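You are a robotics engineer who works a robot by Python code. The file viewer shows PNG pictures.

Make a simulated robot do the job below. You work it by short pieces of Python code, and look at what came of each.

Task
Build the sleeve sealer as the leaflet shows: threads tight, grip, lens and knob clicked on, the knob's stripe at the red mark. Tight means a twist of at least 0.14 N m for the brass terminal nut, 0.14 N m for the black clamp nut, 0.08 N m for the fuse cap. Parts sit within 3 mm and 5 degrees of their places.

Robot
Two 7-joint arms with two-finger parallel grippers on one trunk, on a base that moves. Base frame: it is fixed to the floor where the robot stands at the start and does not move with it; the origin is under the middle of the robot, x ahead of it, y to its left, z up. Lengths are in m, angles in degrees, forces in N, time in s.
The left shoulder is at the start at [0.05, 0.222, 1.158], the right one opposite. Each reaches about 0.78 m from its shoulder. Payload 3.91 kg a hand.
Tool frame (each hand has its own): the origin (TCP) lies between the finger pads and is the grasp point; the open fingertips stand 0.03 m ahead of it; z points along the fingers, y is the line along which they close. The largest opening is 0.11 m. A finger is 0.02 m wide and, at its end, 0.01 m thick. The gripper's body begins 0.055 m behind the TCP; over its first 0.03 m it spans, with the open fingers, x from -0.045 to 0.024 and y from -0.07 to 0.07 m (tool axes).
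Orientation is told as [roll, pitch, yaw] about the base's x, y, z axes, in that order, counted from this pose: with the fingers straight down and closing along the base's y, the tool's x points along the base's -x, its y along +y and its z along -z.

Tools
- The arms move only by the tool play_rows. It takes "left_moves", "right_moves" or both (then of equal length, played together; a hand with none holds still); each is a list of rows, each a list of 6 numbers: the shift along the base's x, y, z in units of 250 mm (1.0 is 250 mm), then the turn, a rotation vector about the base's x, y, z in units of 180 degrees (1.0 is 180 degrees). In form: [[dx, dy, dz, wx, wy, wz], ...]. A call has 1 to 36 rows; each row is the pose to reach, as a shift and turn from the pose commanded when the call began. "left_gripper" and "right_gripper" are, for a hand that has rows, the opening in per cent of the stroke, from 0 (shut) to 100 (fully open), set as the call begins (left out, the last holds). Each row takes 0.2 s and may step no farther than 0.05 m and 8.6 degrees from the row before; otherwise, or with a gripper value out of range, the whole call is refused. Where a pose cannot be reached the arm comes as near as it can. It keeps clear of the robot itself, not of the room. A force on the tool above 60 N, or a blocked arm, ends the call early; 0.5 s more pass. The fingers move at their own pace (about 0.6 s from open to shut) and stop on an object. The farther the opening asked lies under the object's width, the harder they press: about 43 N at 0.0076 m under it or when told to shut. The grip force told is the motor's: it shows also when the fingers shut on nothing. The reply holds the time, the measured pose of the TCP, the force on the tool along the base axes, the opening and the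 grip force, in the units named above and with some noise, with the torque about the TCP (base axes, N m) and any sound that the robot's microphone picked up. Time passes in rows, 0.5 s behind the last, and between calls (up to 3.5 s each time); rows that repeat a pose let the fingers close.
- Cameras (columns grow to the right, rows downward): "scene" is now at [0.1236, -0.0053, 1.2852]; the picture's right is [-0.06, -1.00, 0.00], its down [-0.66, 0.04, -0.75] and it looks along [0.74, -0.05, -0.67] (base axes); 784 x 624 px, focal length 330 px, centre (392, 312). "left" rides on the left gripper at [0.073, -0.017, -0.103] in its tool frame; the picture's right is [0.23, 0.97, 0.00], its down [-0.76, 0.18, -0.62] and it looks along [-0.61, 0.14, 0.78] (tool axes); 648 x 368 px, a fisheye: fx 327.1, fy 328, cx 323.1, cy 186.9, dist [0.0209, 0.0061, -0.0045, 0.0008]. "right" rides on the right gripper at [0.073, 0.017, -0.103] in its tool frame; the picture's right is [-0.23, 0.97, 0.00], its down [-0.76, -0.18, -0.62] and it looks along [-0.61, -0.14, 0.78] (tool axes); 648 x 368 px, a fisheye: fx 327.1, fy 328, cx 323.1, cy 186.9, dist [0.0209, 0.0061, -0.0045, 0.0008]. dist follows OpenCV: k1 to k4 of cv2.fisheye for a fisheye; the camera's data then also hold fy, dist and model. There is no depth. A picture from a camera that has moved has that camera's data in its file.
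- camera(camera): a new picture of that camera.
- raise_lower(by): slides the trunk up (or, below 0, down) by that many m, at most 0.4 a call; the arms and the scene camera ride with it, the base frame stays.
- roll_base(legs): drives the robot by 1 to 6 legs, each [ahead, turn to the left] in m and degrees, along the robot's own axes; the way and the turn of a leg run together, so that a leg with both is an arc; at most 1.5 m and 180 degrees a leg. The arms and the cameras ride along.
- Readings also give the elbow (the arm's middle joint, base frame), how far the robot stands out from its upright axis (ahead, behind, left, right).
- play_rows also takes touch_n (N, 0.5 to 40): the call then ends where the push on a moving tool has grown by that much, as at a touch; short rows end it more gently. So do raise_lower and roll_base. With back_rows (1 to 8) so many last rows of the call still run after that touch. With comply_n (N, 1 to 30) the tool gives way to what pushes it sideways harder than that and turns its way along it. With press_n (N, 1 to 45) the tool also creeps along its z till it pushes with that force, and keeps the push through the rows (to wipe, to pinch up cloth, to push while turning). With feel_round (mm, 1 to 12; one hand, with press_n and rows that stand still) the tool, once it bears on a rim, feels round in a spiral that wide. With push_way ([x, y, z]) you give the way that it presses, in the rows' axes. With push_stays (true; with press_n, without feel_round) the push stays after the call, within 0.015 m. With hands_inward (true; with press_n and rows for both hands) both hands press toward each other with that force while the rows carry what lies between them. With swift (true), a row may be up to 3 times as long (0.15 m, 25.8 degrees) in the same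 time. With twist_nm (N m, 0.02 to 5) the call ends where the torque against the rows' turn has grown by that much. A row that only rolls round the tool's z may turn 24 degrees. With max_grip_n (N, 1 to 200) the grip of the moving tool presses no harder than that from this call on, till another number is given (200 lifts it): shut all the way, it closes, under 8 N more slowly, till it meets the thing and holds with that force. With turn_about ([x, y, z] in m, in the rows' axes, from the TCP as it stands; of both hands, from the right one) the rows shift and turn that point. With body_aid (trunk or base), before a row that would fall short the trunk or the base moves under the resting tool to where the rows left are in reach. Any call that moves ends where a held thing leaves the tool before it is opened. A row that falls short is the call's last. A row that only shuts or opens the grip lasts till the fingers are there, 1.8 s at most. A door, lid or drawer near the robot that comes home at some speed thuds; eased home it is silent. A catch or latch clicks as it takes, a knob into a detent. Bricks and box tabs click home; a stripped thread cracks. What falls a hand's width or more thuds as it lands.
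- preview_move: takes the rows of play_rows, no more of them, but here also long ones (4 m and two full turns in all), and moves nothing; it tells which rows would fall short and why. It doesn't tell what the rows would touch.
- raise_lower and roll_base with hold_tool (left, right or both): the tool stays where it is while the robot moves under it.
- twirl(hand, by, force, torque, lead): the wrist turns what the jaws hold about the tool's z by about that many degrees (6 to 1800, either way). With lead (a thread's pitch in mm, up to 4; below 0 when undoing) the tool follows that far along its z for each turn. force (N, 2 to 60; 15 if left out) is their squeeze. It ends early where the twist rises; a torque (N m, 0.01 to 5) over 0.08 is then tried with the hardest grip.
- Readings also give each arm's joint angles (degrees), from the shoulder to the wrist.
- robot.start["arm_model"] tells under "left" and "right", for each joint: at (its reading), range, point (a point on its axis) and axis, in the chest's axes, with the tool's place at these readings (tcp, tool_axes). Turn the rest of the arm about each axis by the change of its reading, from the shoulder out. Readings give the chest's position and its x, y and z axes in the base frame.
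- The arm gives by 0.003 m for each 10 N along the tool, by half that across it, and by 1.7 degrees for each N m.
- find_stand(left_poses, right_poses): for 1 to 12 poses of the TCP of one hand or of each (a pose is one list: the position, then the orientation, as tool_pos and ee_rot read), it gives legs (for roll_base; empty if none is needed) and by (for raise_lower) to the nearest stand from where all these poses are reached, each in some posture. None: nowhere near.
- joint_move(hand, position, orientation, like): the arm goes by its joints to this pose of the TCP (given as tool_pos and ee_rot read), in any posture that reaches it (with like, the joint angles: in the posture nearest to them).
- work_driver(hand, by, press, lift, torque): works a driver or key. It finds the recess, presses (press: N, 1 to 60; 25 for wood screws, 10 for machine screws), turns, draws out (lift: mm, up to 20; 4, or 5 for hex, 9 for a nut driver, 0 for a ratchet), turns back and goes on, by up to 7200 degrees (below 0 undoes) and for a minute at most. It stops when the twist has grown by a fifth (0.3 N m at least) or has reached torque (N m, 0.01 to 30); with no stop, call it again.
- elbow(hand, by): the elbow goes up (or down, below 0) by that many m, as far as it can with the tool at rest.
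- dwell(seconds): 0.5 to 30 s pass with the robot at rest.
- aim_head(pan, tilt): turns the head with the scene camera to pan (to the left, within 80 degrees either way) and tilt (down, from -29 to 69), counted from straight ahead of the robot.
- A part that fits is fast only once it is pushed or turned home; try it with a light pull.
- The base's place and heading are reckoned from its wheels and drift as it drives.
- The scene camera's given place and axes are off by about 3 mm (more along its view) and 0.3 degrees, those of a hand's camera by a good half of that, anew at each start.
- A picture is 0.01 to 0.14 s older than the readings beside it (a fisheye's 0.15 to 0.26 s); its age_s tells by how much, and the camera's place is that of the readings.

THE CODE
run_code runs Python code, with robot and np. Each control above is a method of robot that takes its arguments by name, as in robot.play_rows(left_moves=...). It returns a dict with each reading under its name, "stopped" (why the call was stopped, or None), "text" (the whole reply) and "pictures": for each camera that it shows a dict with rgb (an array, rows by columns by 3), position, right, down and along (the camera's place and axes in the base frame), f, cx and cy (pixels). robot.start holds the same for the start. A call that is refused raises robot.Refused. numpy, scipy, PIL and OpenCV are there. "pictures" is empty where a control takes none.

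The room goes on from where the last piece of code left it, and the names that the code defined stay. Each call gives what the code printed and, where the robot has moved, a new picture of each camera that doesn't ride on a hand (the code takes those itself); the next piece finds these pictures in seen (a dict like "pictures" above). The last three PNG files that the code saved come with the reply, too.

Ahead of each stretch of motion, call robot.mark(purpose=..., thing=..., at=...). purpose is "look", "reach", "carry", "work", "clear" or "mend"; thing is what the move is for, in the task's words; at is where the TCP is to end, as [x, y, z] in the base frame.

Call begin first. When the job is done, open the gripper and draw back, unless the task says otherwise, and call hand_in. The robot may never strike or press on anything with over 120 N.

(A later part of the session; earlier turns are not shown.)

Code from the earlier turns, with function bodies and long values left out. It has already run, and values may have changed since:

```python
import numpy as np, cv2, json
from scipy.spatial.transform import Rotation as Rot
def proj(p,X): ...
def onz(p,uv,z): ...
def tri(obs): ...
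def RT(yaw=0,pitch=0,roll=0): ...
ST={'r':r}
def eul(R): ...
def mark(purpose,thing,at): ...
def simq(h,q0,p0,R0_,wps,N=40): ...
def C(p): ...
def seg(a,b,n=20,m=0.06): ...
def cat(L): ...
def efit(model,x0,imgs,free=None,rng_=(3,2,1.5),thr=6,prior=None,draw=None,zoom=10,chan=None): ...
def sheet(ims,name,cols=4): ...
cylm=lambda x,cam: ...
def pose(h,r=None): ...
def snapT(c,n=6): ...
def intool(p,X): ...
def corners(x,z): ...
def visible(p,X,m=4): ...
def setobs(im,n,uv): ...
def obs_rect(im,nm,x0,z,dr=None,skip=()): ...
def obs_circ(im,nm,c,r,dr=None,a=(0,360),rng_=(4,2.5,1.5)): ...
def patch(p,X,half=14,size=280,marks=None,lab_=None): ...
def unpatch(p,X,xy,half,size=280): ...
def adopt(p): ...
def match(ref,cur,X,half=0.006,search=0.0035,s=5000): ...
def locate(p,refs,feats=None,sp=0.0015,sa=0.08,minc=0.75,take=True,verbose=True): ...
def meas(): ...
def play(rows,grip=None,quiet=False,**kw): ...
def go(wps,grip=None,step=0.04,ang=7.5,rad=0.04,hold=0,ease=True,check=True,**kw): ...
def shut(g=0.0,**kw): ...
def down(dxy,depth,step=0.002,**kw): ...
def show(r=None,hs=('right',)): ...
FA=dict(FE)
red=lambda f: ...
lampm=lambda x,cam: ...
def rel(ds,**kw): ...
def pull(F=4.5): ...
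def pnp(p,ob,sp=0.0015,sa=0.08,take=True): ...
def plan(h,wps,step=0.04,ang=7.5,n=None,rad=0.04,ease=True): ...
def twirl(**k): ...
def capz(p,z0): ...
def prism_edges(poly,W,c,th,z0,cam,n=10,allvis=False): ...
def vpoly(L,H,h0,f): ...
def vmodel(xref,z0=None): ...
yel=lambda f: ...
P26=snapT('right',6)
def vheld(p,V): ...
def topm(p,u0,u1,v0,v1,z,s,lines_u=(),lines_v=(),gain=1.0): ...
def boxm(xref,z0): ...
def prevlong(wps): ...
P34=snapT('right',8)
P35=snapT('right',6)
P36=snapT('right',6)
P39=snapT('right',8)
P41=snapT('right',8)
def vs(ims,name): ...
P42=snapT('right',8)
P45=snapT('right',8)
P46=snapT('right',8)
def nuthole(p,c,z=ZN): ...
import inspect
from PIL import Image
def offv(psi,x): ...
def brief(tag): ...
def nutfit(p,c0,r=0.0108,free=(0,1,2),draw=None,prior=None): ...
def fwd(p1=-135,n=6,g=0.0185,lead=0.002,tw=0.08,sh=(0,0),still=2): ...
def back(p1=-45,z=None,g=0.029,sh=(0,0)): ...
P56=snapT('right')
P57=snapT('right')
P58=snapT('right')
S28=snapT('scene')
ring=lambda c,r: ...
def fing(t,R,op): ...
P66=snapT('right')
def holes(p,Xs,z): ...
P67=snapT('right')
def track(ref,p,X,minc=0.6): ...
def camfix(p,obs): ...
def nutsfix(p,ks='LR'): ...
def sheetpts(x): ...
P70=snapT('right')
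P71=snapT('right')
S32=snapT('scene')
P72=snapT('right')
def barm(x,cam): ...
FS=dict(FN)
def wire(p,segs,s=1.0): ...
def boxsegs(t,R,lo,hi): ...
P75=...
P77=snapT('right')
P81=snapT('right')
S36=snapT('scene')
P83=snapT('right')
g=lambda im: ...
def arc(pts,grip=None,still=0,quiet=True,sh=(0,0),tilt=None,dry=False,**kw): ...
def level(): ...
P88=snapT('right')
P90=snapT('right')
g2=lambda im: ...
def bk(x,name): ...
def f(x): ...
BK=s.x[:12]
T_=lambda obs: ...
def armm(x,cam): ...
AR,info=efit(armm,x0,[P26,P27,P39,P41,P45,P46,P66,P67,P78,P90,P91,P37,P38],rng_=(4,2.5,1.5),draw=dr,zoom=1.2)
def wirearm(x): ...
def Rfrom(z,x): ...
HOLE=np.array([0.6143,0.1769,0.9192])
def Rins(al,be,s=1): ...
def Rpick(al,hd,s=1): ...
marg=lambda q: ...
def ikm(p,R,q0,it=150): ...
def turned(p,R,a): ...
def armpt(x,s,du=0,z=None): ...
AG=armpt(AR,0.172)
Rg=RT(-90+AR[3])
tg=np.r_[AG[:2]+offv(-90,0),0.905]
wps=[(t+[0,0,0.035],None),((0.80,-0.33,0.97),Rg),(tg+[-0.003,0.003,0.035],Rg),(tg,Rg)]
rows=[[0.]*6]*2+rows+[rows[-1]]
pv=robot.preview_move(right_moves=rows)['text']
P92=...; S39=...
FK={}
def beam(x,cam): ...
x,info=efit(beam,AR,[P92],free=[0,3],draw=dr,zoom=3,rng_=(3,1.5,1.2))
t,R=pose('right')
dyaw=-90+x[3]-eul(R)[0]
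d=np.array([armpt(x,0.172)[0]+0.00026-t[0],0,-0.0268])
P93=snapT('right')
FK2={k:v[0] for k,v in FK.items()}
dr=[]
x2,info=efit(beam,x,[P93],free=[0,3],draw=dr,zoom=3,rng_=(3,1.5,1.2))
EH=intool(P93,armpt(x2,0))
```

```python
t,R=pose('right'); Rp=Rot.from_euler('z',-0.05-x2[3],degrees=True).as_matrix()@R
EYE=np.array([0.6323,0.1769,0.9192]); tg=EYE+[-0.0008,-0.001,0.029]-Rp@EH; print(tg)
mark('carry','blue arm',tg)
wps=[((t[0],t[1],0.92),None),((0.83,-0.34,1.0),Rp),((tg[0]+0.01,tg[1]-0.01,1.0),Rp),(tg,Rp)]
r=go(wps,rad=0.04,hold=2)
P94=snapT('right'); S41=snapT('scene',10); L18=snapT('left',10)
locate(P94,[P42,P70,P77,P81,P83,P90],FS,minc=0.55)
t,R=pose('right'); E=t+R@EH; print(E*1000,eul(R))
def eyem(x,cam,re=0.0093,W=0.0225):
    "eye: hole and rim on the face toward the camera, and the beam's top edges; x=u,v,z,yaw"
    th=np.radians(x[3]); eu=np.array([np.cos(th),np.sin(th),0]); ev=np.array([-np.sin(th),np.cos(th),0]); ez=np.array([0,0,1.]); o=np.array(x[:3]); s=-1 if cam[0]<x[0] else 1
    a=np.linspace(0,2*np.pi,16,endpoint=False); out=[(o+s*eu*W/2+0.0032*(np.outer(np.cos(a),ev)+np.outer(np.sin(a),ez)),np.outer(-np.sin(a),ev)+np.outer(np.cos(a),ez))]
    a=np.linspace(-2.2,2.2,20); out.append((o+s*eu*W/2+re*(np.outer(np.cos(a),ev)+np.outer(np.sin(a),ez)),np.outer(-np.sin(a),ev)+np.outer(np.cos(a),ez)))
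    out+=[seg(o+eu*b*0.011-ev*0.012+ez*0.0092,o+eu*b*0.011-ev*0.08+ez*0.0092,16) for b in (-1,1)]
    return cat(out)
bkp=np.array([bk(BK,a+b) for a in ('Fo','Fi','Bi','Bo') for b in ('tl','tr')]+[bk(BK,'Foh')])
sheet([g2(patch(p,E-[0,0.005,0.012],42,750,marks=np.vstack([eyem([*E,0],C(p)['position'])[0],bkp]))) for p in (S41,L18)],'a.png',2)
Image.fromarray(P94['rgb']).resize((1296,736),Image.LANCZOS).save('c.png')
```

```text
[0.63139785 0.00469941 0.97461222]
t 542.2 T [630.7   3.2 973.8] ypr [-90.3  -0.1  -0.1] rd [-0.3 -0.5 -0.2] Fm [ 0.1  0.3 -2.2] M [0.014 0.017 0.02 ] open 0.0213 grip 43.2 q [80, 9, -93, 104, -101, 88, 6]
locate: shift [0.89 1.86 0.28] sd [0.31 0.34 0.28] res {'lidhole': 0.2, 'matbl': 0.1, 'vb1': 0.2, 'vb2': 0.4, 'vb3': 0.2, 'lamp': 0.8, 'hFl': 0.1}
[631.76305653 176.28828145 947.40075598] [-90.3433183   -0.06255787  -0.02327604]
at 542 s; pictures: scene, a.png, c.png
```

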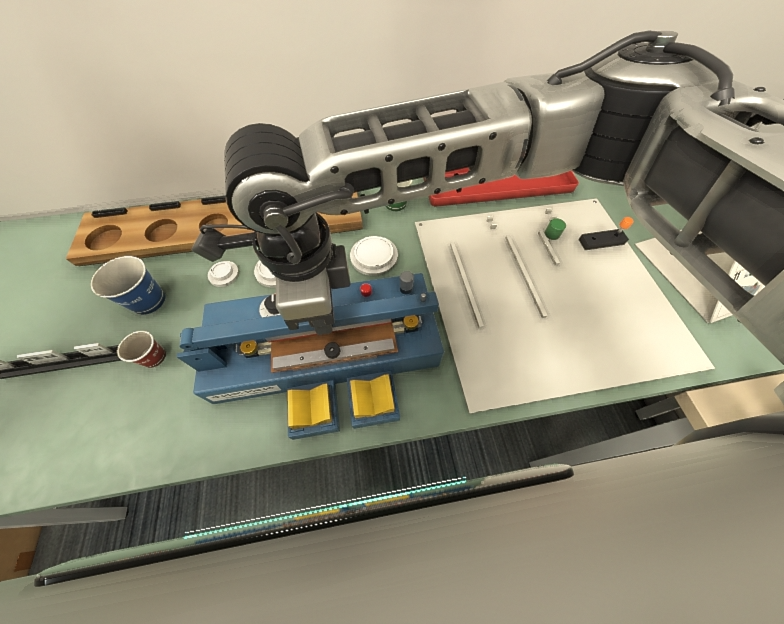

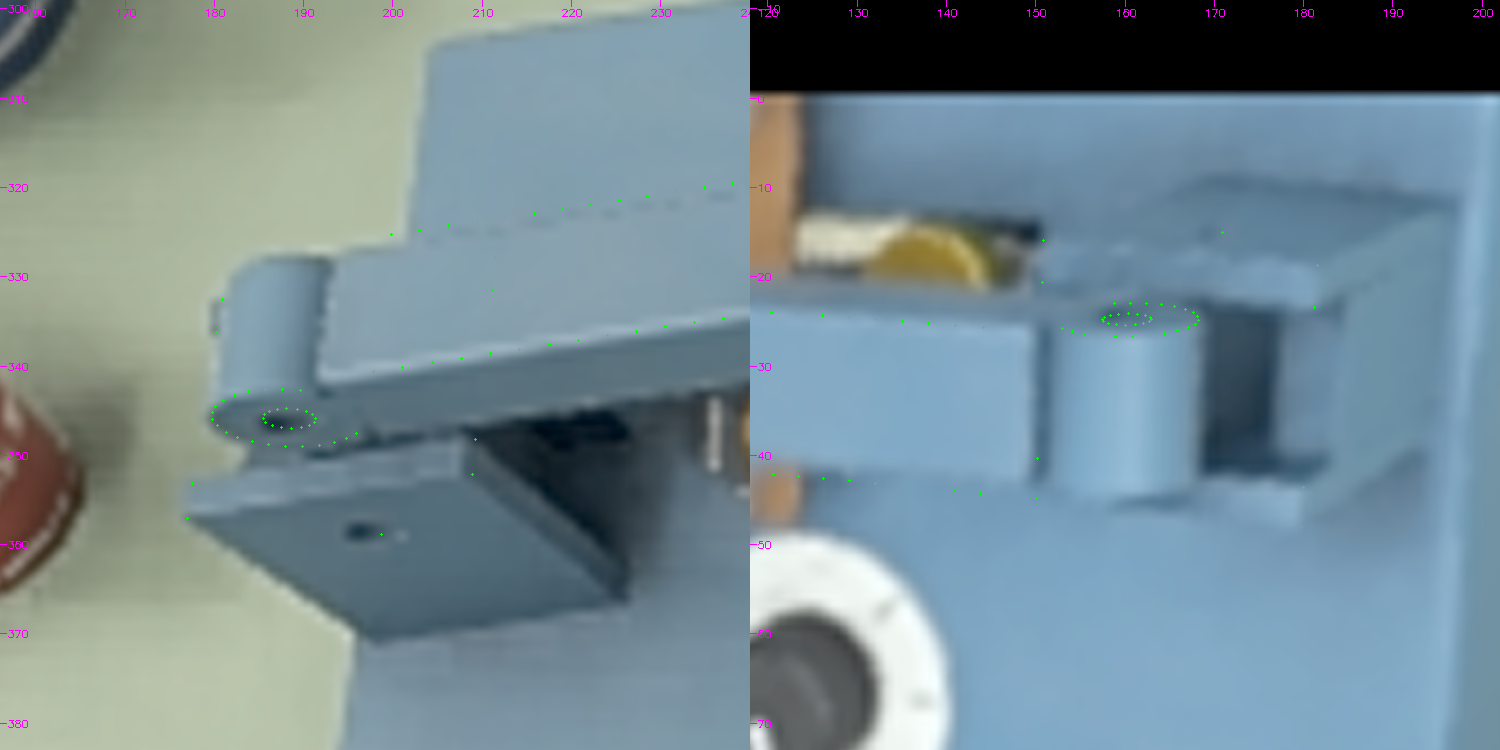

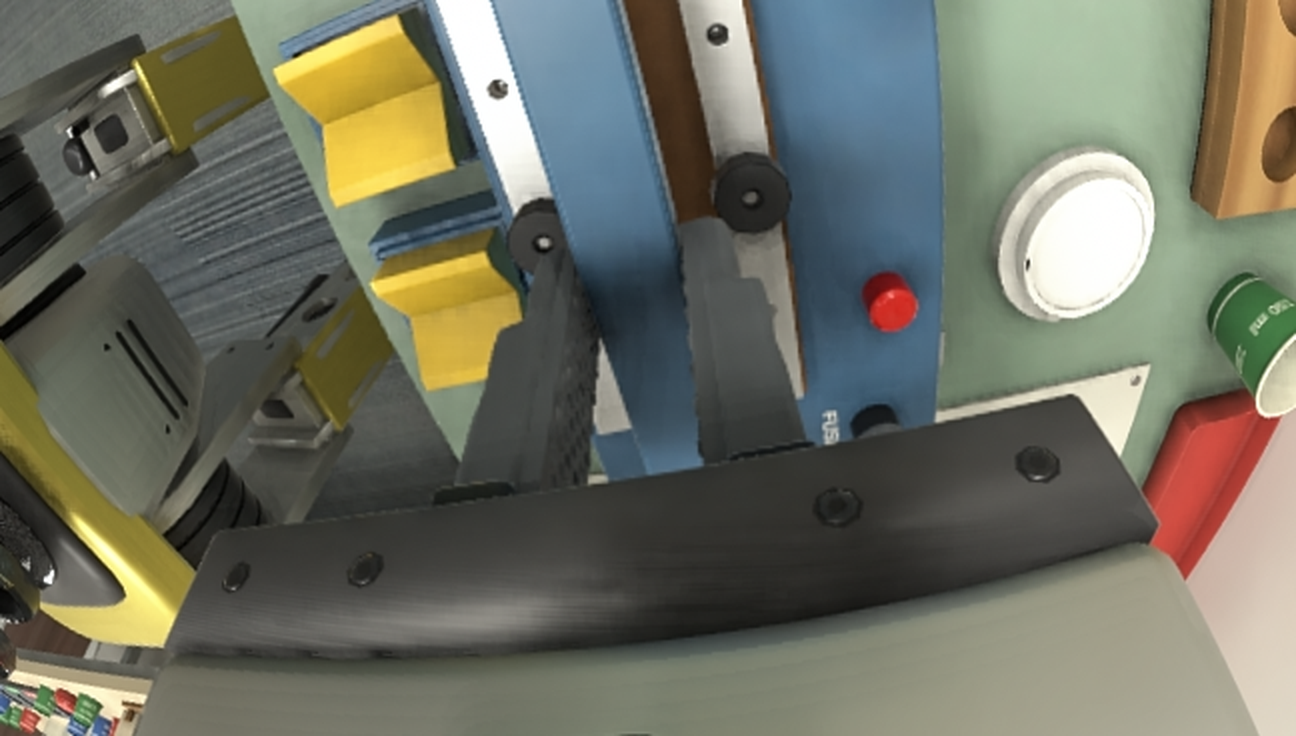

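```python
def bkm(x,cam,full=False):
    "visible bracket edges (front cheek), shifted by x[:3]"
    e=[('Fotl','Fotr'),('Fitl','Fitr'),('Fotl','Fitl'),('Fotr','Fitr'),('Fotl','Fobl'),('Fotr','Fobr'),('Fobl','Fobr')]
    if cam[1]<0.15: e+=[('Fitr','Fibr')]
    else: e+=[('Botl','Bobl'),('Botl','Bitl')]
    if full: e+=[('Botl','Botr'),('Bitl','Bitr'),('Botr','Bitr')]
    return cat([seg(bk(BK,a)+x[:3],bk(BK,b)+x[:3],max(3,int(np.linalg.norm(bk(BK,a)-bk(BK,b))/0.003))) for a,b in e])
def bkfix(p,draw=None,full=False):
    p.pop('dy',None)
    y,info=efit(lambda x,cam:bkm(x,cam,full),[0,0,0],[p],free=[0,1],rng_=(2,1.5,1.2),draw=draw,zoom=7,thr=4); print(p['cam'],'bracket seen at',(y*1000).round(2),info)
    camfix(p,[(bk(BK,k),bk(BK,k)+y) for k in ('Fotl','Fotr','Botr','Fobr')])
dr=[]; bkfix(S41,dr); bkfix(L18,dr)
xe,info=efit(eyem,[*E,-0.05],[S41,L18],free=[0,1,2],rng_=(1.5,1.2,1.0),draw=dr,zoom=7,thr=4); print(xe*[1000,1000,1000,1],info,E*1000)
h=min(d.shape[0] for d in dr); Image.fromarray(np.hstack([d[:h] for d in dr])).save('a.png')
dr=[]; xa=AR.copy(); xa[:3]=E; xa[3]=-0.05; xa[5]=E[2]+0.0092
xb,info=efit(beam,xa,[P94],free=[0,3],draw=dr,zoom=3,rng_=(3,1.5,1.2)); print('beam by hand camera',armpt(xb,0.172)*1000,armpt(xb,0)*1000,xb[3],info)
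```

```text
scene bracket seen at [0.28 0.91 0.  ] (95, 0.16)
left bracket seen at [-0.15  0.04  0.  ] (84, 0.16)
[631.50364399 176.28557022 946.18394107  -0.05      ] (102, 0.19) [631.76305653 176.28828145 947.40075598]
beam by hand camera [631.50136588   4.28885921 947.40075598] [631.94717699 176.28828145 947.40075598] -0.14850653145659784 (38, 0.24)
at 542 s; pictures: a.png
```

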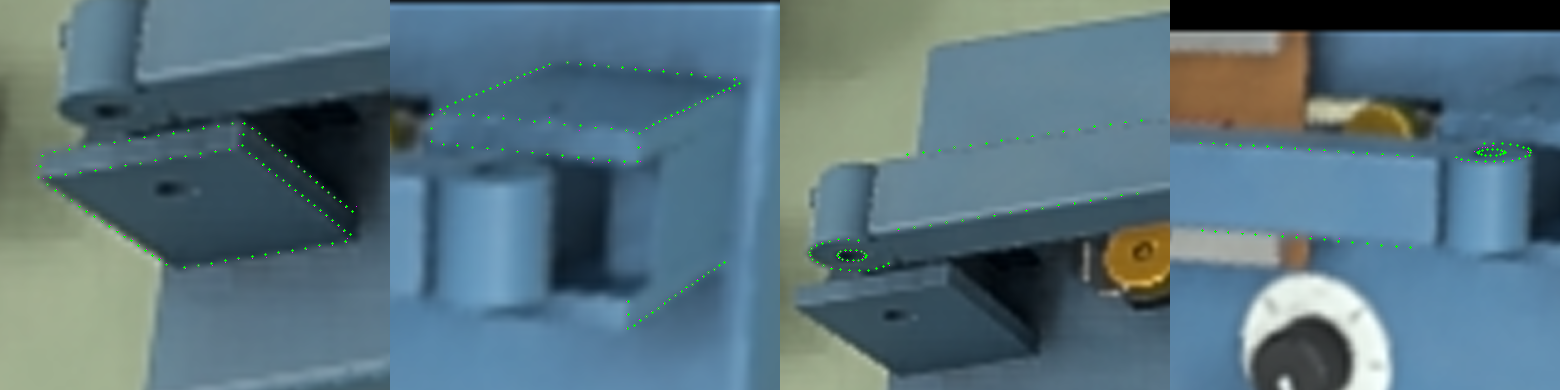

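```python
t,R=pose('right'); mark('carry','blue arm',t+[0.0007,0.0006,-0.028])
d=(0.0007,0.0006)
r=rel([(*d,-z/1000,0.04) for z in (1.5,3,5,8,12,16,20,23,25,26.5,27.5,28.5,29.5,30.5,31.5)],touch_n=4.5)
P95=snapT('right'); S42=snapT('scene',10); L19=snapT('left',10)
locate(P95,[P42,P70,P77,P81,P83,P90,P94],FS,minc=0.55)
t,R=pose('right'); E=t+R@EH; print(E*1000,eul(R))
bkfix(S42); bkfix(L19)
sheet([g2(patch(p,EYE+[0,-0.005,0],36,750,marks=np.vstack([eyem([*EYE,0],C(p)['position'])[0][16:],bkp]))) for p in (S42,L19)],'a.png',2)
Image.fromarray(P95['rgb']).resize((1296,736),Image.LANCZOS).save('c.png')
```

```text
t 545.5 T [631.    5.6 946.1] ypr [-90.4  -0.1  -0. ] rd [-0.3 -0.2  1.2] F [ 0.5 -0.2 -2. ] M [ 0.046  0.021 -0.05 ] open 0.0213 grip 43.1 q [78, 9, -96, 102, -104, 85, 5]
STOPPED: stopped in row 14 (right hand): the force on the tool changed by as much as was asked; the commanded pose now lies on the row's line, as far along as the tool got
  > stopped in row 14 (right hand): the force on the tool changed by as much as was asked; the commanded pose now lies on the row's line, as far along as the tool got
locate: shift [ 0.53  0.34 -0.39] sd [0.24 0.28 0.27] res {'lidhole': 0.2, 'matbl': 0.1, 'vb1': 0.2, 'vb2': 1.4, 'vb3': 0.8, 'lamp': 0.1, 'hFl': 0.4, 'hBl': 0.1}
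[631.77050894 177.14635662 919.20951237] [-90.34704739  -0.0943763   -0.00120641]
scene bracket seen at [0.28 0.87 0.  ] (93, 0.17)
left bracket seen at [ 0.02 -0.28  0.  ] (86, 0.18)
at 546 s; pictures: scene, a.png, c.png
```

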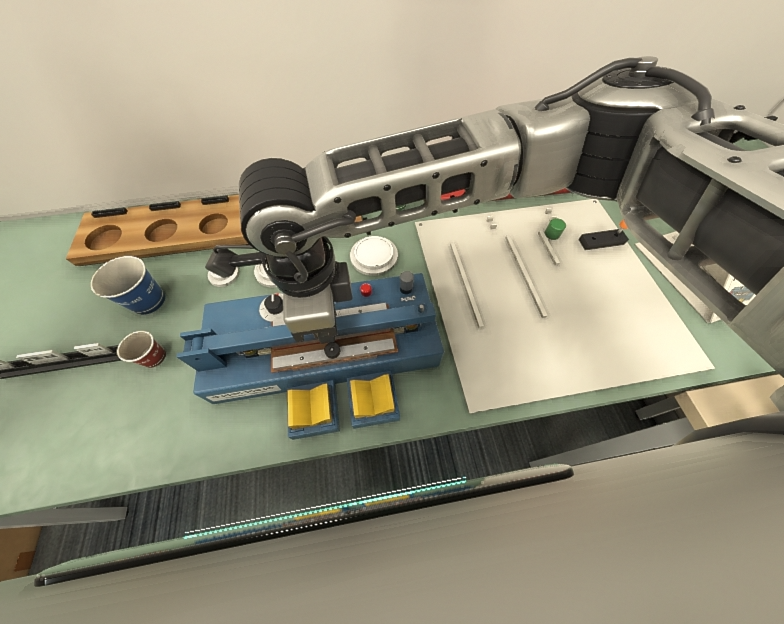

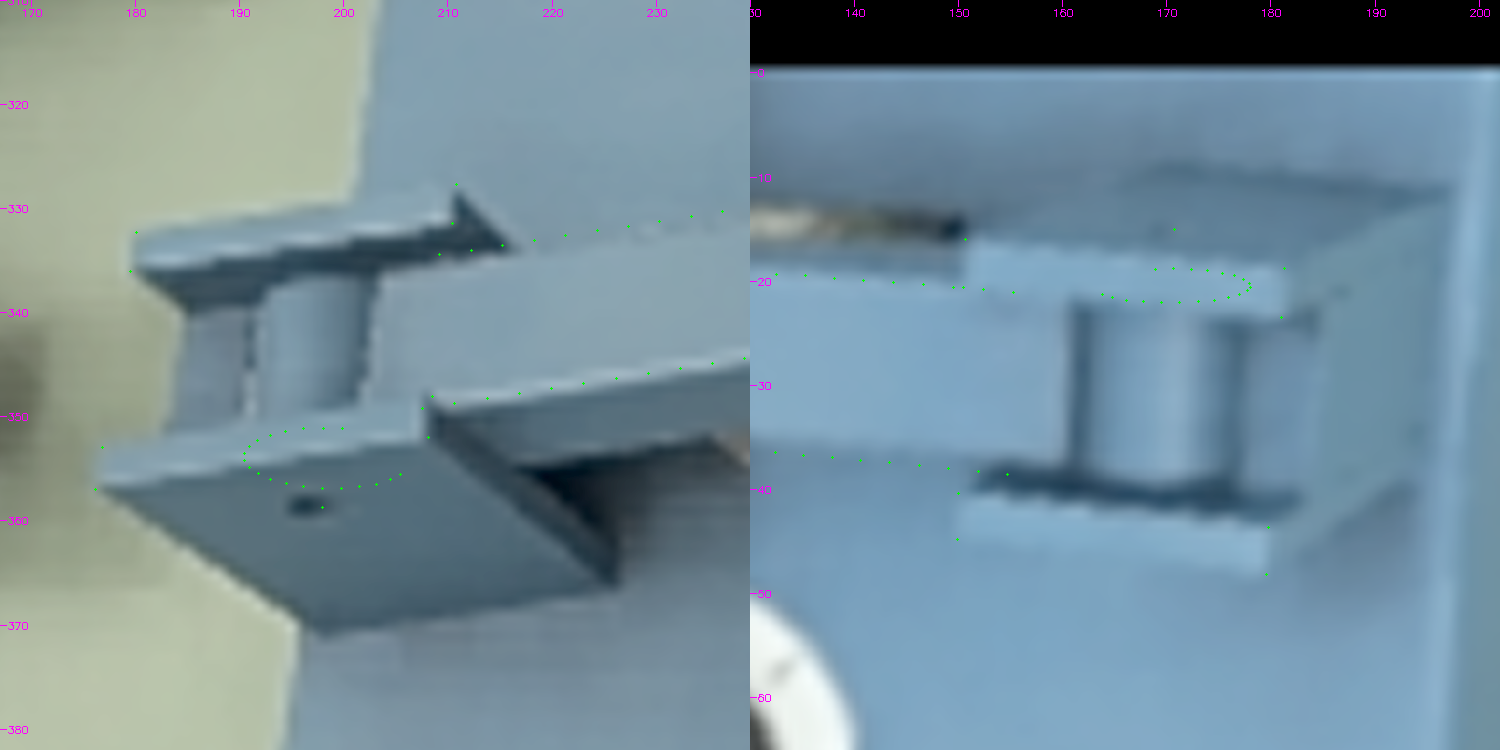

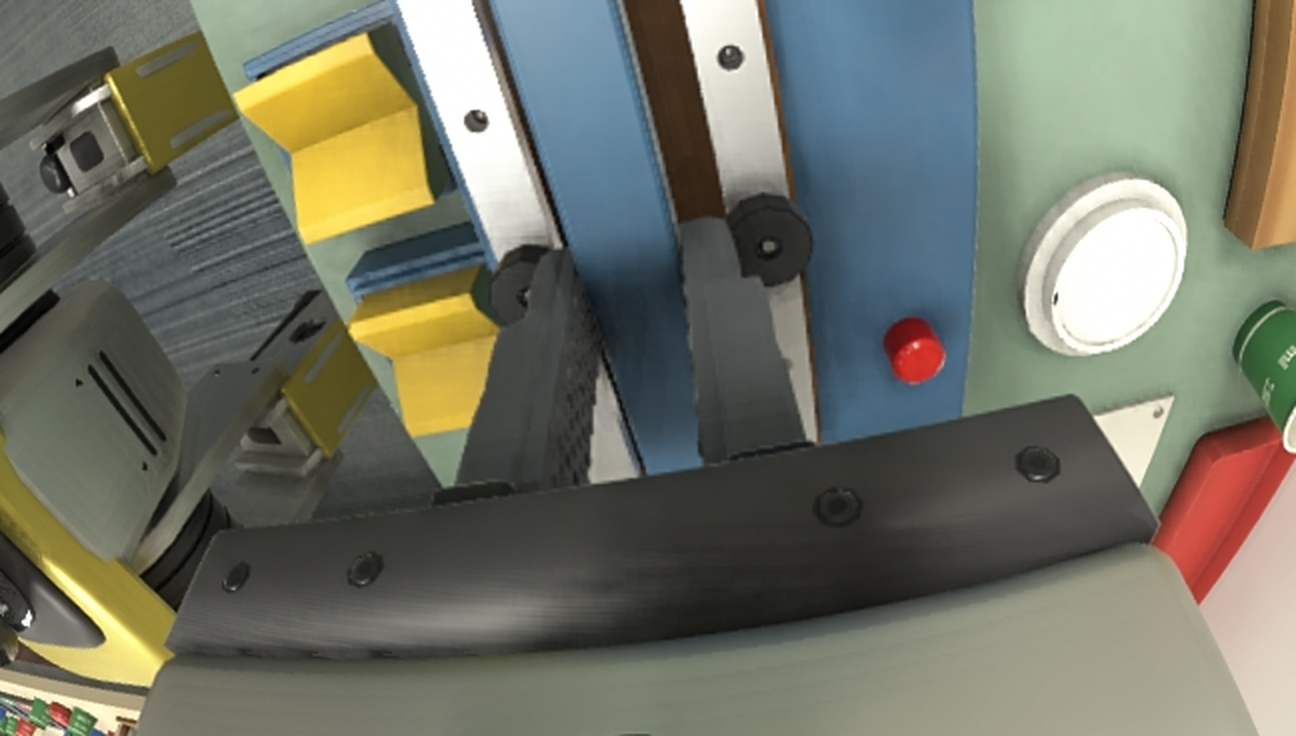

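```python
def prof(p,u,z,v0,v1):
    vv=np.arange(v0,v1,0.0001); G=np.mean([cv2.remap(p['rgb'].astype(np.float32).mean(2),*[a.astype(np.float32)[None] for a in proj(C(p),np.c_[np.full(len(vv),u+du),vv,np.full(len(vv),z)]).T],cv2.INTER_CUBIC)[0] for du in np.linspace(-0.003,0.007,11)],0)
    return vv,G
def notch(p,u,z):
    vv,G=prof(p,u,z,0.160,0.174); i=G.argmin(); w=np.clip((G.min()+0.5*(G[:15].mean()-G.min()))-G,0,None); w[np.abs(vv-vv[i])>0.003]=0; return (vv*w).sum()/w.sum()
for a,b,u,z in ((S41,L18,0.6316,0.9462+0.0092),(S42,L19,0.632,0.9192+0.0092)):
    n1_,n2_=notch(a,u,z),notch(b,u,z); print('notch v by scene, left',round(n1_*1000,2),round(n2_*1000,2))
for p in (S42,L19): q=C(p)['position']; print('dv/dz',(0.168-q[1])/(0.928-q[2]))
```

```text
notch v by scene, left 169.3 168.64
notch v by scene, left 170.24 170.28
dv/dz -0.5412299056279037
dv/dz 0.467582065206155
at 546 s; pictures: none, as the robot has not moved
```

```python
r=rel([(0.0003,-0.0005,0),(0.0003,-0.0005,-0.0006),(0.0003,-0.0005,-0.0012),(0.0003,-0.0005,-0.0012),(0.0003,-0.0005,-0.0012)])
S43=snapT('scene',10); L20=snapT('left',10); bkfix(S43); bkfix(L20)
print(notch(S43,0.632,0.9284)*1000,notch(L20,0.632,0.9284)*1000)
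```

```text
t 546.6 T [631.8   5.4 944.6] ypr [-90.4  -0.1   0. ] rd [-1.5 -1.   0.9] Fm [ 0.2  0.4 -0.5] M [ 0.053  0.009 -0.04 ] open 0.0213 grip 42.8 q [77, 9, -96, 103, -104, 85, 5]
scene bracket seen at [0.32 0.88 0.  ] (93, 0.17)
left bracket seen at [ 0.05 -0.19  0.  ] (84, 0.17)
169.6285701940729 169.65987208463193
at 547 s; pictures: scene
```

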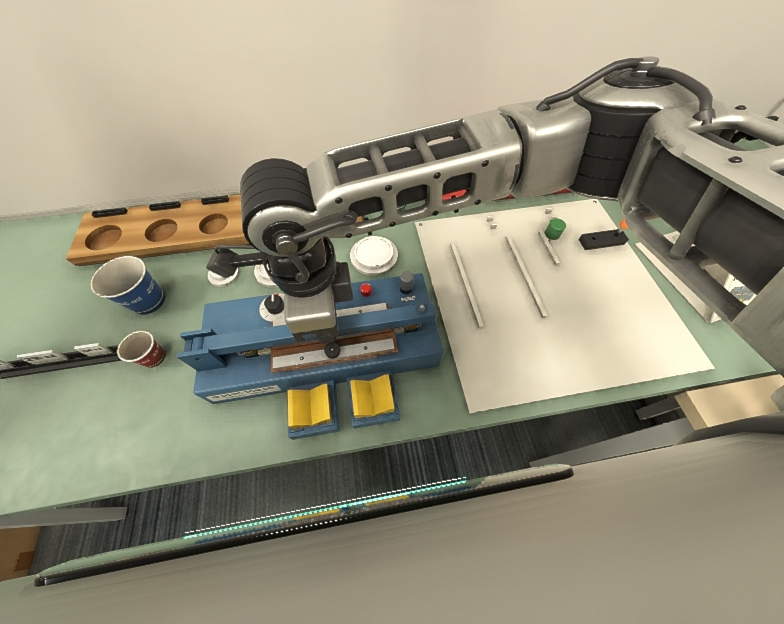

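```python
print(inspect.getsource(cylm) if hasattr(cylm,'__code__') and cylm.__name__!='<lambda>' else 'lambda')
sheet([patch(p,[0.7811,-0.5637,0.86],h_,400) for p,h_ in ((P56,45),(P57,45),(P71,35),(P72,35),(P34,40),(P35,40),(S32,25),(S39,25))],'a.png',4)
```

```text
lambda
at 547 s; pictures: a.png
```

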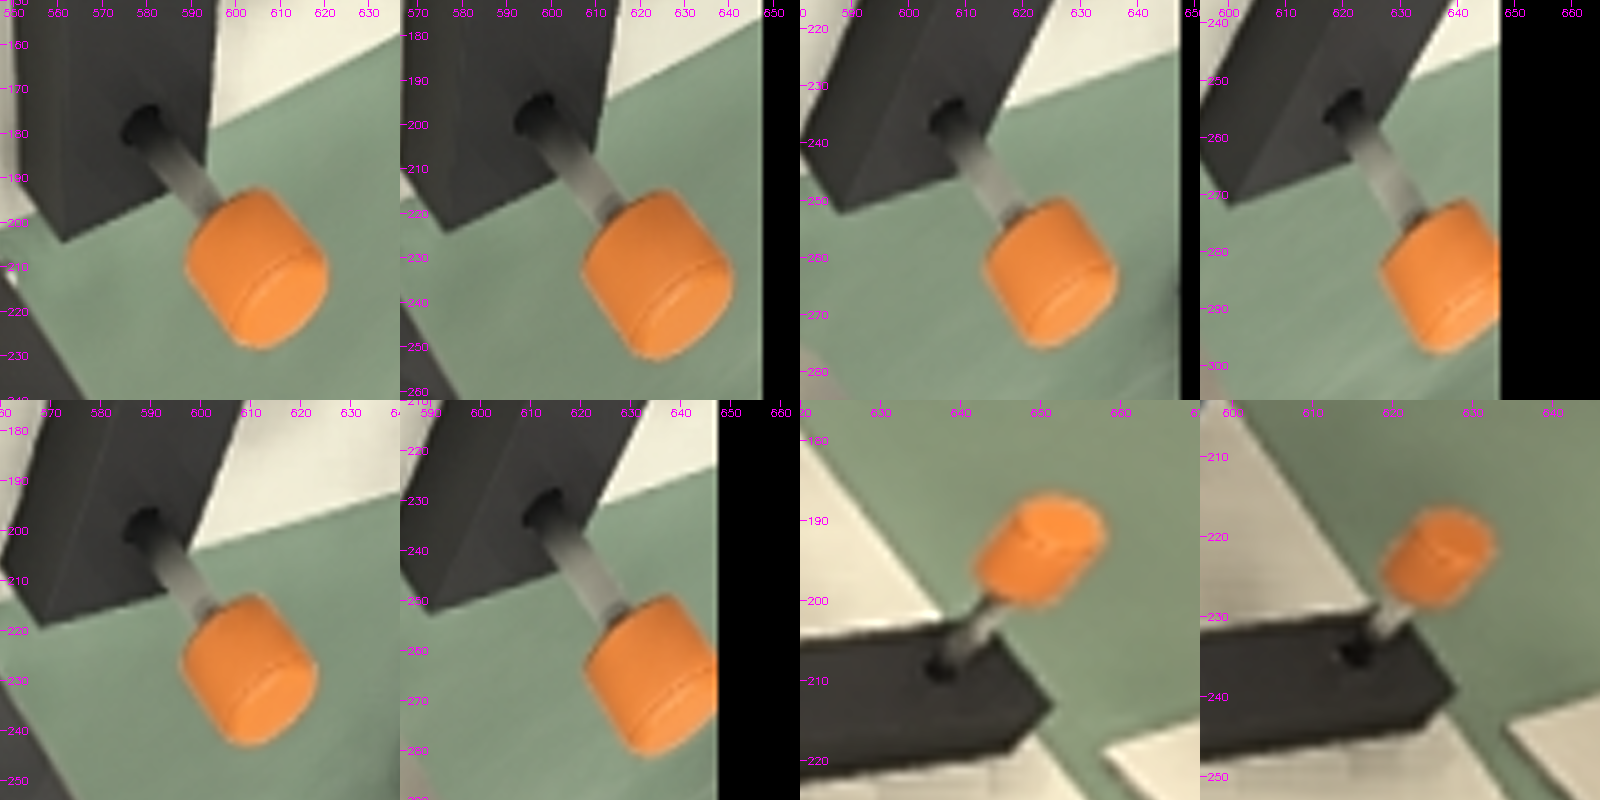

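```python
def cylsil(c,d,r,s0,s1,cam,n=8,caps=(True,True),bev=0.0):
    "silhouette of a cylinder along d from s0 to s1"
    d=d/np.linalg.norm(d); w=cam-c; w=w-d*(w@d); L=np.linalg.norm(w); w/=L; b=np.cross(d,w); a0=np.arccos(r/L); out=[]
    for sg in (-1,1):
        o=c+r*(np.cos(a0)*w+sg*np.sin(a0)*b); out.append(seg(o+d*s0,o+d*s1,n))
    h=(cam-c)@d
    for s,on,sg in ((s0,caps[0],-1),(s1,caps[1],1)):
        if not on: continue
        facing=(h-s)*sg>0; a=np.linspace(a0+0.25,2*np.pi-a0-0.25,14) if facing else np.linspace(-a0+0.25,a0-0.25,14)
        out.append((c+d*(s-sg*bev*0.3)+(r-bev*0.3)*(np.outer(np.cos(a),w)+np.outer(np.sin(a),b)),np.outer(-np.sin(a),w)+np.outer(np.cos(a),b)))
    return cat(out)
def pinm(x,cam):
    d=np.array([x[3],x[4],-1.0]); d/=np.linalg.norm(d); c=np.array(x[:3])
    return cat([cylsil(c,d,x[5],-x[6]/2,x[6]/2,cam),cylsil(c,d,x[7],0.018,0.03,cam,6,(False,False))])
dr=[]
PN,info=efit(pinm,[0.7811,-0.5637,0.8745,0,0,0.0087,0.016,0.0025],[P56,P57,P71,P72,P34,P35,P36,S32,S39],rng_=(3,2,1.2),draw=dr,zoom=8); print(np.round(PN*[1000,1000,1000,57.3,57.3,1000,1000,1000],2),info)
h=min(d.shape[0] for d in dr); sheet([d[:h,:390] for d in dr[:8]],'a.png',4)
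X,res=T_([(P56,(578.7,178)),(P57,(596.3,197.8)),(P71,(606.7,235.3)),(P34,(588.5,199.5)),(S32,(637.5,208.5))]); print('hole',X*1000,res)
```

```text
[ 780.58 -562.55  875.52    3.08   -3.91    8.65   13.64    3.03] (441, 0.28)
hole [ 781.34730621 -563.47260241  842.06706342] [array([-0.4, -0. ]), array([-0.1, -0.3]), array([-0., -0.]), array([-0.1, -0.6]), array([ 0.4, -0.4])]
at 547 s; pictures: a.png
```

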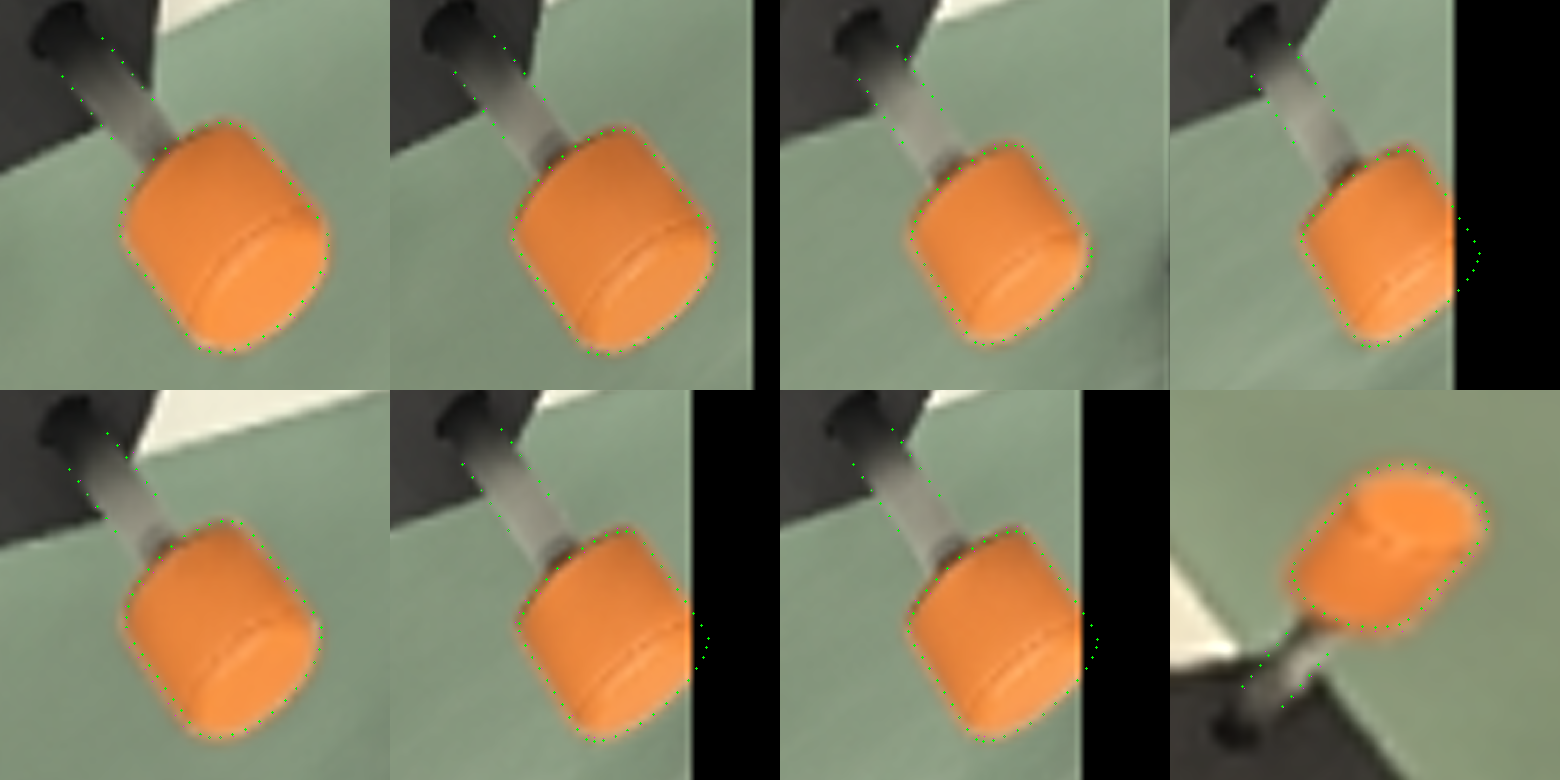

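```python
AL=68; HD=-80; HP=np.array([-0.0065,-0.00026,0.023]); PINC=np.array([0.7806,-0.5626,0.8755])
Rk=Rpick(AL,HD,-1); pk=PINC-Rk@HP; print(pk,eul(Rk))
t,R=pose('right')
W1=[(t+[0,0,0.035],None),((0.70,-0.25,1.0),Rpick(15,-10,-1)),((0.765,-0.49,0.97),Rpick(55,HD,-1)),(pk+[0,0,0.03],Rk)]
def simshow(q0,p0,R0_,W,n=10):
    o=simq('right',q0,p0,R0_,W,n*len(W)+1)
    for k in o[n//2::n//2]: print('   ',k[0].round(0),round(k[1],4),k[2].round(2),round(marg(k[0])))
    return o[-1][0]
qk=simshow(ST['r']['right_joint angles'],t,R,W1+[(pk,Rk)])
for be in (30,35):
    Ri=Rins(AL,be,-1); pin_=HOLE-[0.007,0,0]-Ri@HP
    W2=[(pk+[0,0,0.035],Rk),((0.74,-0.40,1.0),Rpick(25,-20,-1)),((0.66,-0.17,1.02),RT(-95)),((0.575,0.07,0.99),RT(-25,10,15)),(pin_+[-0.052,0,0.004],Ri),(pin_,Ri)]
    print(be,eul(Ri)); simshow(qk,pk,Rk,W2)
```

```text
[ 0.77706369 -0.54404185  0.89014265] [100. -68.   0.]
    [  79.    9.  -94.  103. -102.   87.    5.] 0.0 [ 0.64 -0.28  1.17] 28
    [  80.   10.  -93.  104. -101.   88.    5.] 0.0 [ 0.64 -0.29  1.18] 27
    [  79.   36.  -90.  121. -108.   87.   45.] 0.0 [ 0.59 -0.41  1.18] 23
    [  77.   57.  -85.  124. -114.   85.   77.] 0.0 [ 0.52 -0.5   1.19] 20
    [  74.   62.  -90.  118. -136.   95.  101.] 0.0 [ 0.5  -0.51  1.19] 20
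    [  70.   56.  -92.   94. -150.  102.  122.] 0.0 [ 0.52 -0.49  1.17] 13
    [  68.   55.  -96.   87. -156.   99.  124.] 0.0002 [ 0.52 -0.49  1.16] 8
    [  66.   51. -101.   78. -160.   95.  128.] 0.0003 [ 0.53 -0.48  1.15] 4
    [  65.   50. -102.   75. -160.   93.  129.] 0.0003 [ 0.53 -0.47  1.14] 4
    [  64.   48. -103.   72. -160.   91.  130.] 0.0003 [ 0.53 -0.47  1.13] 4
30 [-11.42079603  18.93036848  31.91020496]
    [  66.   50. -103.   76. -160.   93.  129.] 0.0 [ 0.53 -0.47  1.14] 4
    [  67.   51. -102.   79. -160.   95.  128.] 0.0 [ 0.53 -0.48  1.15] 4
    [  76.   68. -101.  108. -150.   82.  102.] 0.0 [ 0.47 -0.53  1.2 ] 14
    [  84.   76.  -96.  116. -120.   69.   67.] 0.0 [ 0.44 -0.54  1.22] 28
    [  89.   66.  -96.  123. -106.   75.   26.] 0.0 [ 0.48 -0.52  1.23] 21
    [ 92.  43. -97. 120. -92.  85.  -8.] 0.0 [ 0.58 -0.45  1.24] 24
    [  91.   20.  -99.  123. -104.   82.  -16.] 0.0 [ 0.63 -0.34  1.23] 21
    [  90.   -3. -103.  114. -114.   78.  -34.] 0.0 [ 0.64 -0.22  1.23] 20
    [  87.  -11. -108.  111. -127.   73.  -33.] 0.0 [ 0.63 -0.18  1.21] 12
    [  84.  -17. -114.  107. -142.   66.  -33.] 0.0 [ 0.62 -0.15  1.19] 6
    [  84.  -16. -114.  103. -141.   63.  -35.] 0.0001 [ 0.62 -0.16  1.19] 7
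    [  84.  -14. -114.  100. -140.   59.  -39.] 0.0001 [ 0.63 -0.17  1.2 ] 9
35 [-13.04741003  17.87008637  37.06003531]
    [  66.   50. -103.   76. -160.   93.  129.] 0.0 [ 0.53 -0.47  1.14] 4
    [  67.   51. -102.   79. -160.   95.  128.] 0.0 [ 0.53 -0.48  1.15] 4
    [  76.   68. -101.  108. -150.   82.  102.] 0.0 [ 0.47 -0.53  1.2 ] 14
    [  84.   76.  -96.  116. -120.   69.   67.] 0.0 [ 0.44 -0.54  1.22] 28
    [  89.   66.  -96.  123. -106.   75.   26.] 0.0 [ 0.48 -0.52  1.23] 21
    [ 92.  43. -97. 120. -92.  85.  -8.] 0.0 [ 0.58 -0.45  1.24] 24
    [  91.   20.  -99.  123. -104.   82.  -16.] 0.0 [ 0.63 -0.34  1.23] 21
    [  90.   -3. -103.  114. -114.   78.  -34.] 0.0 [ 0.64 -0.22  1.23] 20
    [  86.  -10. -108.  113. -131.   71.  -31.] 0.0 [ 0.63 -0.19  1.21] 13
    [  82.  -14. -115.  109. -149.   65.  -29.] 0.0 [ 0.63 -0.17  1.18] 9
    [  82.  -13. -115.  106. -148.   61.  -31.] 0.0001 [ 0.63 -0.17  1.18] 10
    [  83.  -12. -115.  103. -147.   57.  -34.] 0.0001 [ 0.63 -0.18  1.19] 11
at 547 s; pictures: none, as the robot has not moved
```

```python
def gw(Sp,Pp,half=75,size=700):
    t_,R_=Pp['tool']; q=C(Sp); c=np.round(proj(q,t_+R_@np.array([0,0,-0.06]))); z=size/(2*half)
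    im=g2(patch(Sp,t_+R_@np.array([0,0,-0.06]),half,size))
    for lo,hi,col in (((-0.045,-0.07,-0.085),(0.024,0.07,-0.055),(255,0,255)),((-0.06,-0.03,-0.12),(-0.03,0.03,-0.07),(0,255,0))):
        for a,b in boxsegs(t_,R_,lo,hi):
            uv=(z*(proj(q,np.array([a,b]))-c)+size/2).round().astype(np.int32); cv2.polylines(im,[uv],False,col,1)
    return im
sheet([gw(S36,P81),gw(S39,P92,55)],'a.png',2)
sheet([gw(S32,P71,110),gw(S28,P58,100)],'c.png',2)
```

```text
at 547 s; pictures: a.png, c.png
```

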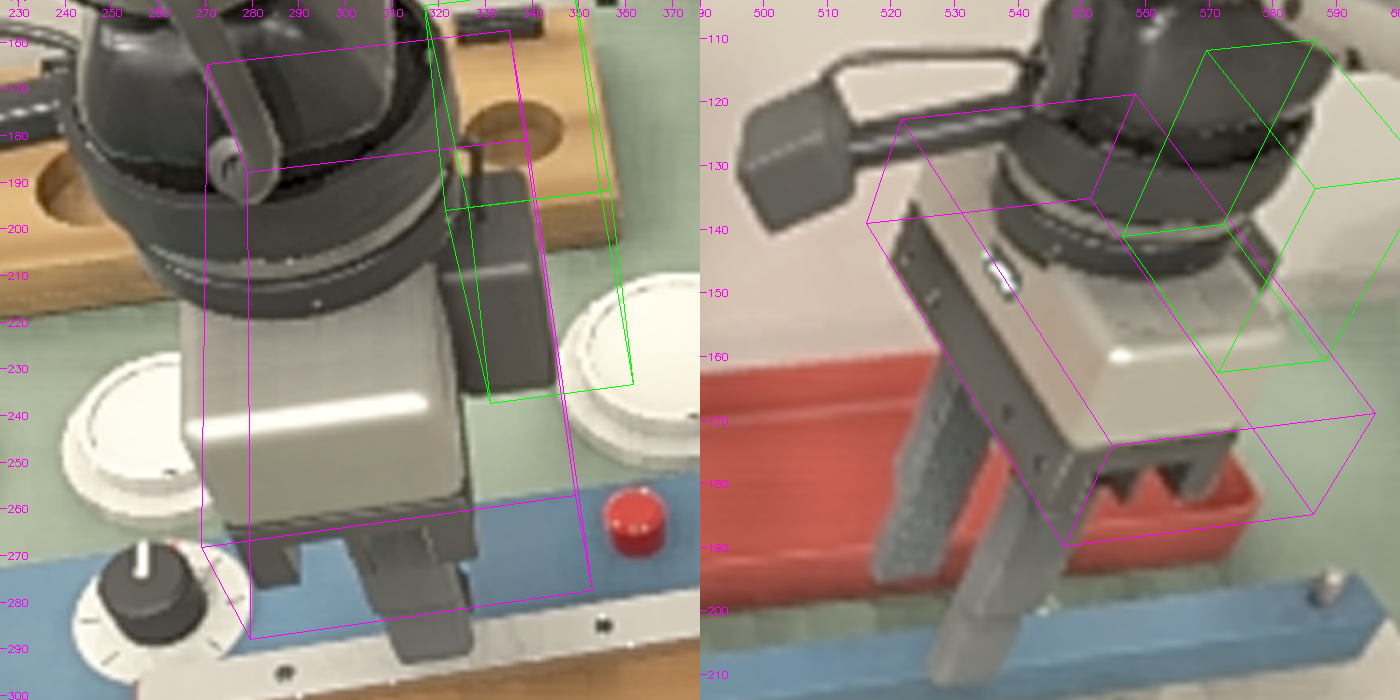

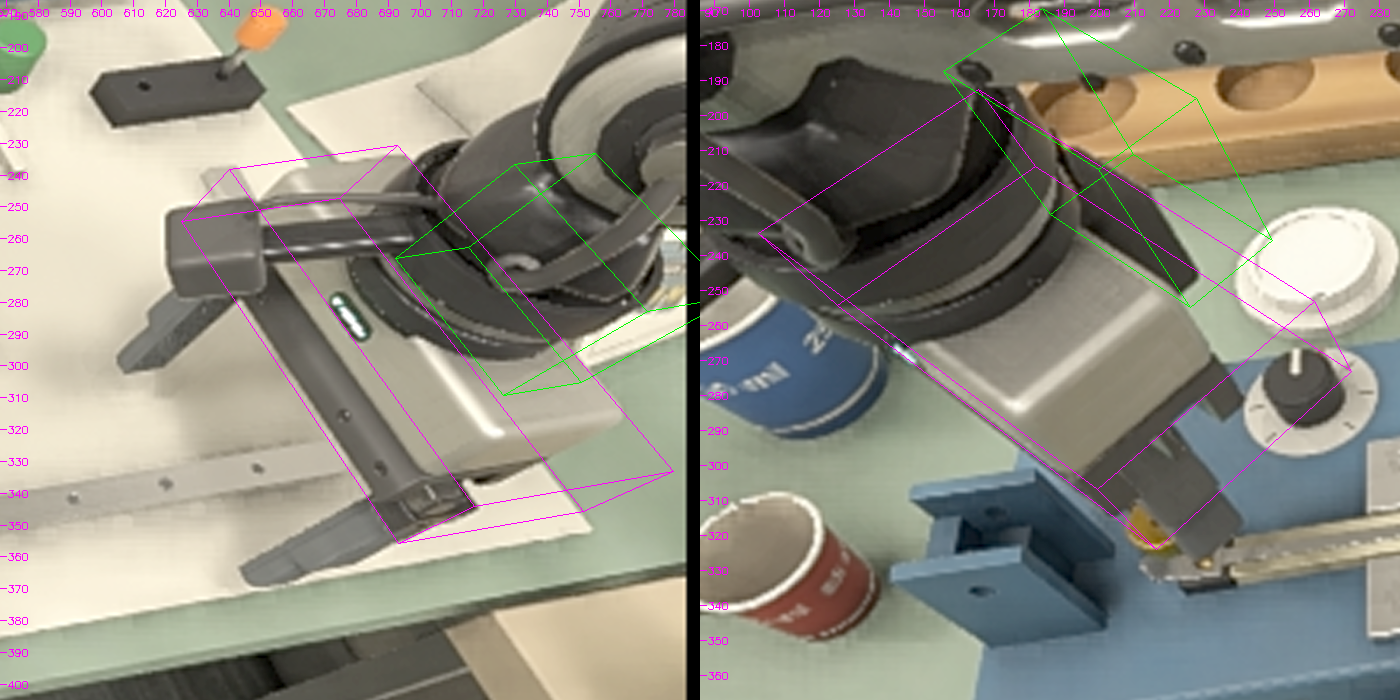

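```python
t,R=pose('right')
for al in (70,75):
    a=np.radians(al); HPa=np.array([-0.006,-0.00026,(0.010*np.sin(a)+0.030*np.cos(a)-0.006-0.006*np.sin(a))/np.cos(a)])
    for hd in (-90,-100,-110):
        Rk=Rpick(al,hd,-1); pk=PINC-Rk@HPa
        o=simq('right',ST['r']['right_joint angles'],t,R,[(t+[0,0,0.035],None),((0.70,-0.25,1.0),Rpick(15,-10,-1)),((0.775,-0.49,0.97),Rpick(55,hd,-1)),(pk+[0,0,0.03],Rk),(pk,Rk)],51); q,e,pts=ikm(pk,Rk,o[-1][0],80)
        print(al,hd,HPa.round(4),o[-1][0].round(0),round(o[-1][1],4),o[-1][2].round(2),'| best',q.round(0),round(marg(q)))
```

```text
70 -90 [-0.006  -0.0003  0.0234] [  62.   41. -100.   60. -156.   96.  130.] 0.0 [ 0.55 -0.44  1.12] | best [  73.   38. -122.   60. -140.   91.  138.] 24
70 -100 [-0.006  -0.0003  0.0234] [  63.   33.  -99.   45. -150.   97.  129.] 0.0 [ 0.58 -0.4   1.11] | best [  70.   31. -119.   45. -134.   93.  134.] 22
70 -110 [-0.006  -0.0003  0.0234] [  63.   18. -104.   14. -139.   91.  123.] 0.0002 [ 0.6  -0.33  1.1 ] | best [  63.   17. -112.   12. -132.   90.  123.] 10
75 -90 [-0.006  -0.0003  0.0217] [  61.   38. -102.   56. -159.   97.  131.] 0.0 [ 0.56 -0.43  1.11] | best [  71.   35. -124.   56. -142.   93.  139.] 22
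75 -100 [-0.006  -0.0003  0.0217] [  62.   30. -101.   39. -152.   98.  129.] 0.0001 [ 0.58 -0.39  1.1 ] | best [  68.   28. -120.   39. -135.   94.  134.] 21
75 -110 [-0.006  -0.0003  0.0217] [  59.   10. -106.    6. -141.   87.  120.] 0.0078 [ 0.6  -0.32  1.09] | best [  61.   14. -115.    6. -132.   90.  123.] 4
at 547 s; pictures: none, as the robot has not moved
```

```python
AL=73; HD=-92; HP=np.array([-0.006,-0.00026,0.0226])
Rk=Rpick(AL,HD,-1); pk=PINC-Rk@HP; t,R=pose('right')
W1=[(t+[0,0,0.04],None),((0.70,-0.25,1.005),Rpick(15,-10,-1)),((0.775,-0.49,0.975),Rpick(58,HD,-1)),(pk+[0,0,0.028],Rk)]
rows=plan('right',W1,0.04,7.8,None,0.03,True); rows=[[0.]*6]*2+rows+[rows[-1]]
pv=robot.preview_move(right_moves=rows)['text']; print(pv,len(rows))
full=plan('right',W1+[(pk,Rk)],0.04,7.8,None,0.03,False); print(robot.preview_move(right_moves=full)['text'],len(full))
```

```text
right hand would fall short: row 28, 29, 30, 31, 32, 33 (row 28: joint 7 at its end (1 is at the shoulder); short by 0.005 m and 76.0 degrees; another posture of the arm reaches the last pose; with body_aid the robot looks for a place from which the rows are in reach) 33
right hand would fall short: row 27, 28, 29 (row 27: joint 7 at its end (1 is at the shoulder); short by 0.009 m and 85.0 degrees; another posture of the arm reaches the last pose; with body_aid the robot looks for a place from which the rows are in reach) 29
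at 547 s; pictures: scene
```

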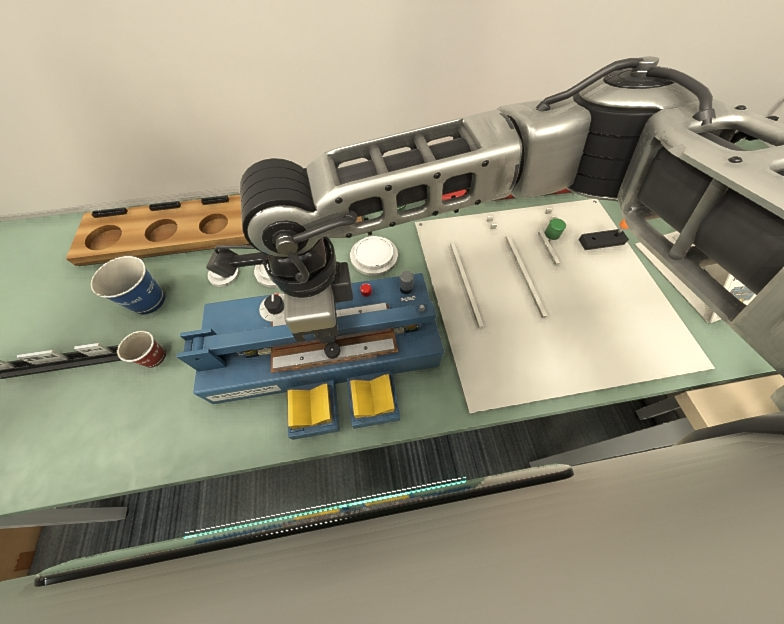

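```python
def unwrap(rows):
    out=[]; pv=np.zeros(3)
    for w in rows:
        v=np.array(w[3:]); n=np.linalg.norm(v)
        if n>1e-6:
            v2=v*(n-2)/n
            if np.linalg.norm(v2-pv)<np.linalg.norm(v-pv): v=v2
        pv=v; out.append([float(x) for x in list(w[:3])+list(v)])
    return out
if '_plan0' not in globals():
    _plan0=plan
    def plan(*a,**k): return unwrap(_plan0(*a,**k))
rows=plan('right',W1,0.04,7.8,None,0.03,True); rows=[[0.]*6]*2+rows+[rows[-1]]
print(np.round(rows[-8:],3))
pv=robot.preview_move(right_moves=rows)['text']; print(pv,len(rows))
full=plan('right',W1+[(pk,Rk)],0.04,7.8,None,0.03,False); print(robot.preview_move(right_moves=full)['text'],len(full))
```

```text
[[ 0.898 -1.648  0.144  0.095 -0.388 -0.832]
 [ 0.941 -1.722  0.133  0.096 -0.428 -0.856]
 [ 0.978 -1.791  0.109  0.097 -0.47  -0.878]
 [ 1.021 -1.894  0.022  0.106 -0.525 -0.854]
 [ 1.047 -1.969 -0.067  0.114 -0.565 -0.826]
 [ 1.059 -2.004 -0.108  0.118 -0.583 -0.813]
 [ 1.061 -2.01  -0.115  0.119 -0.586 -0.81 ]
 [ 1.061 -2.01  -0.115  0.119 -0.586 -0.81 ]]
every row is in reach 33
every row is in reach 29
at 547 s; pictures: scene
```

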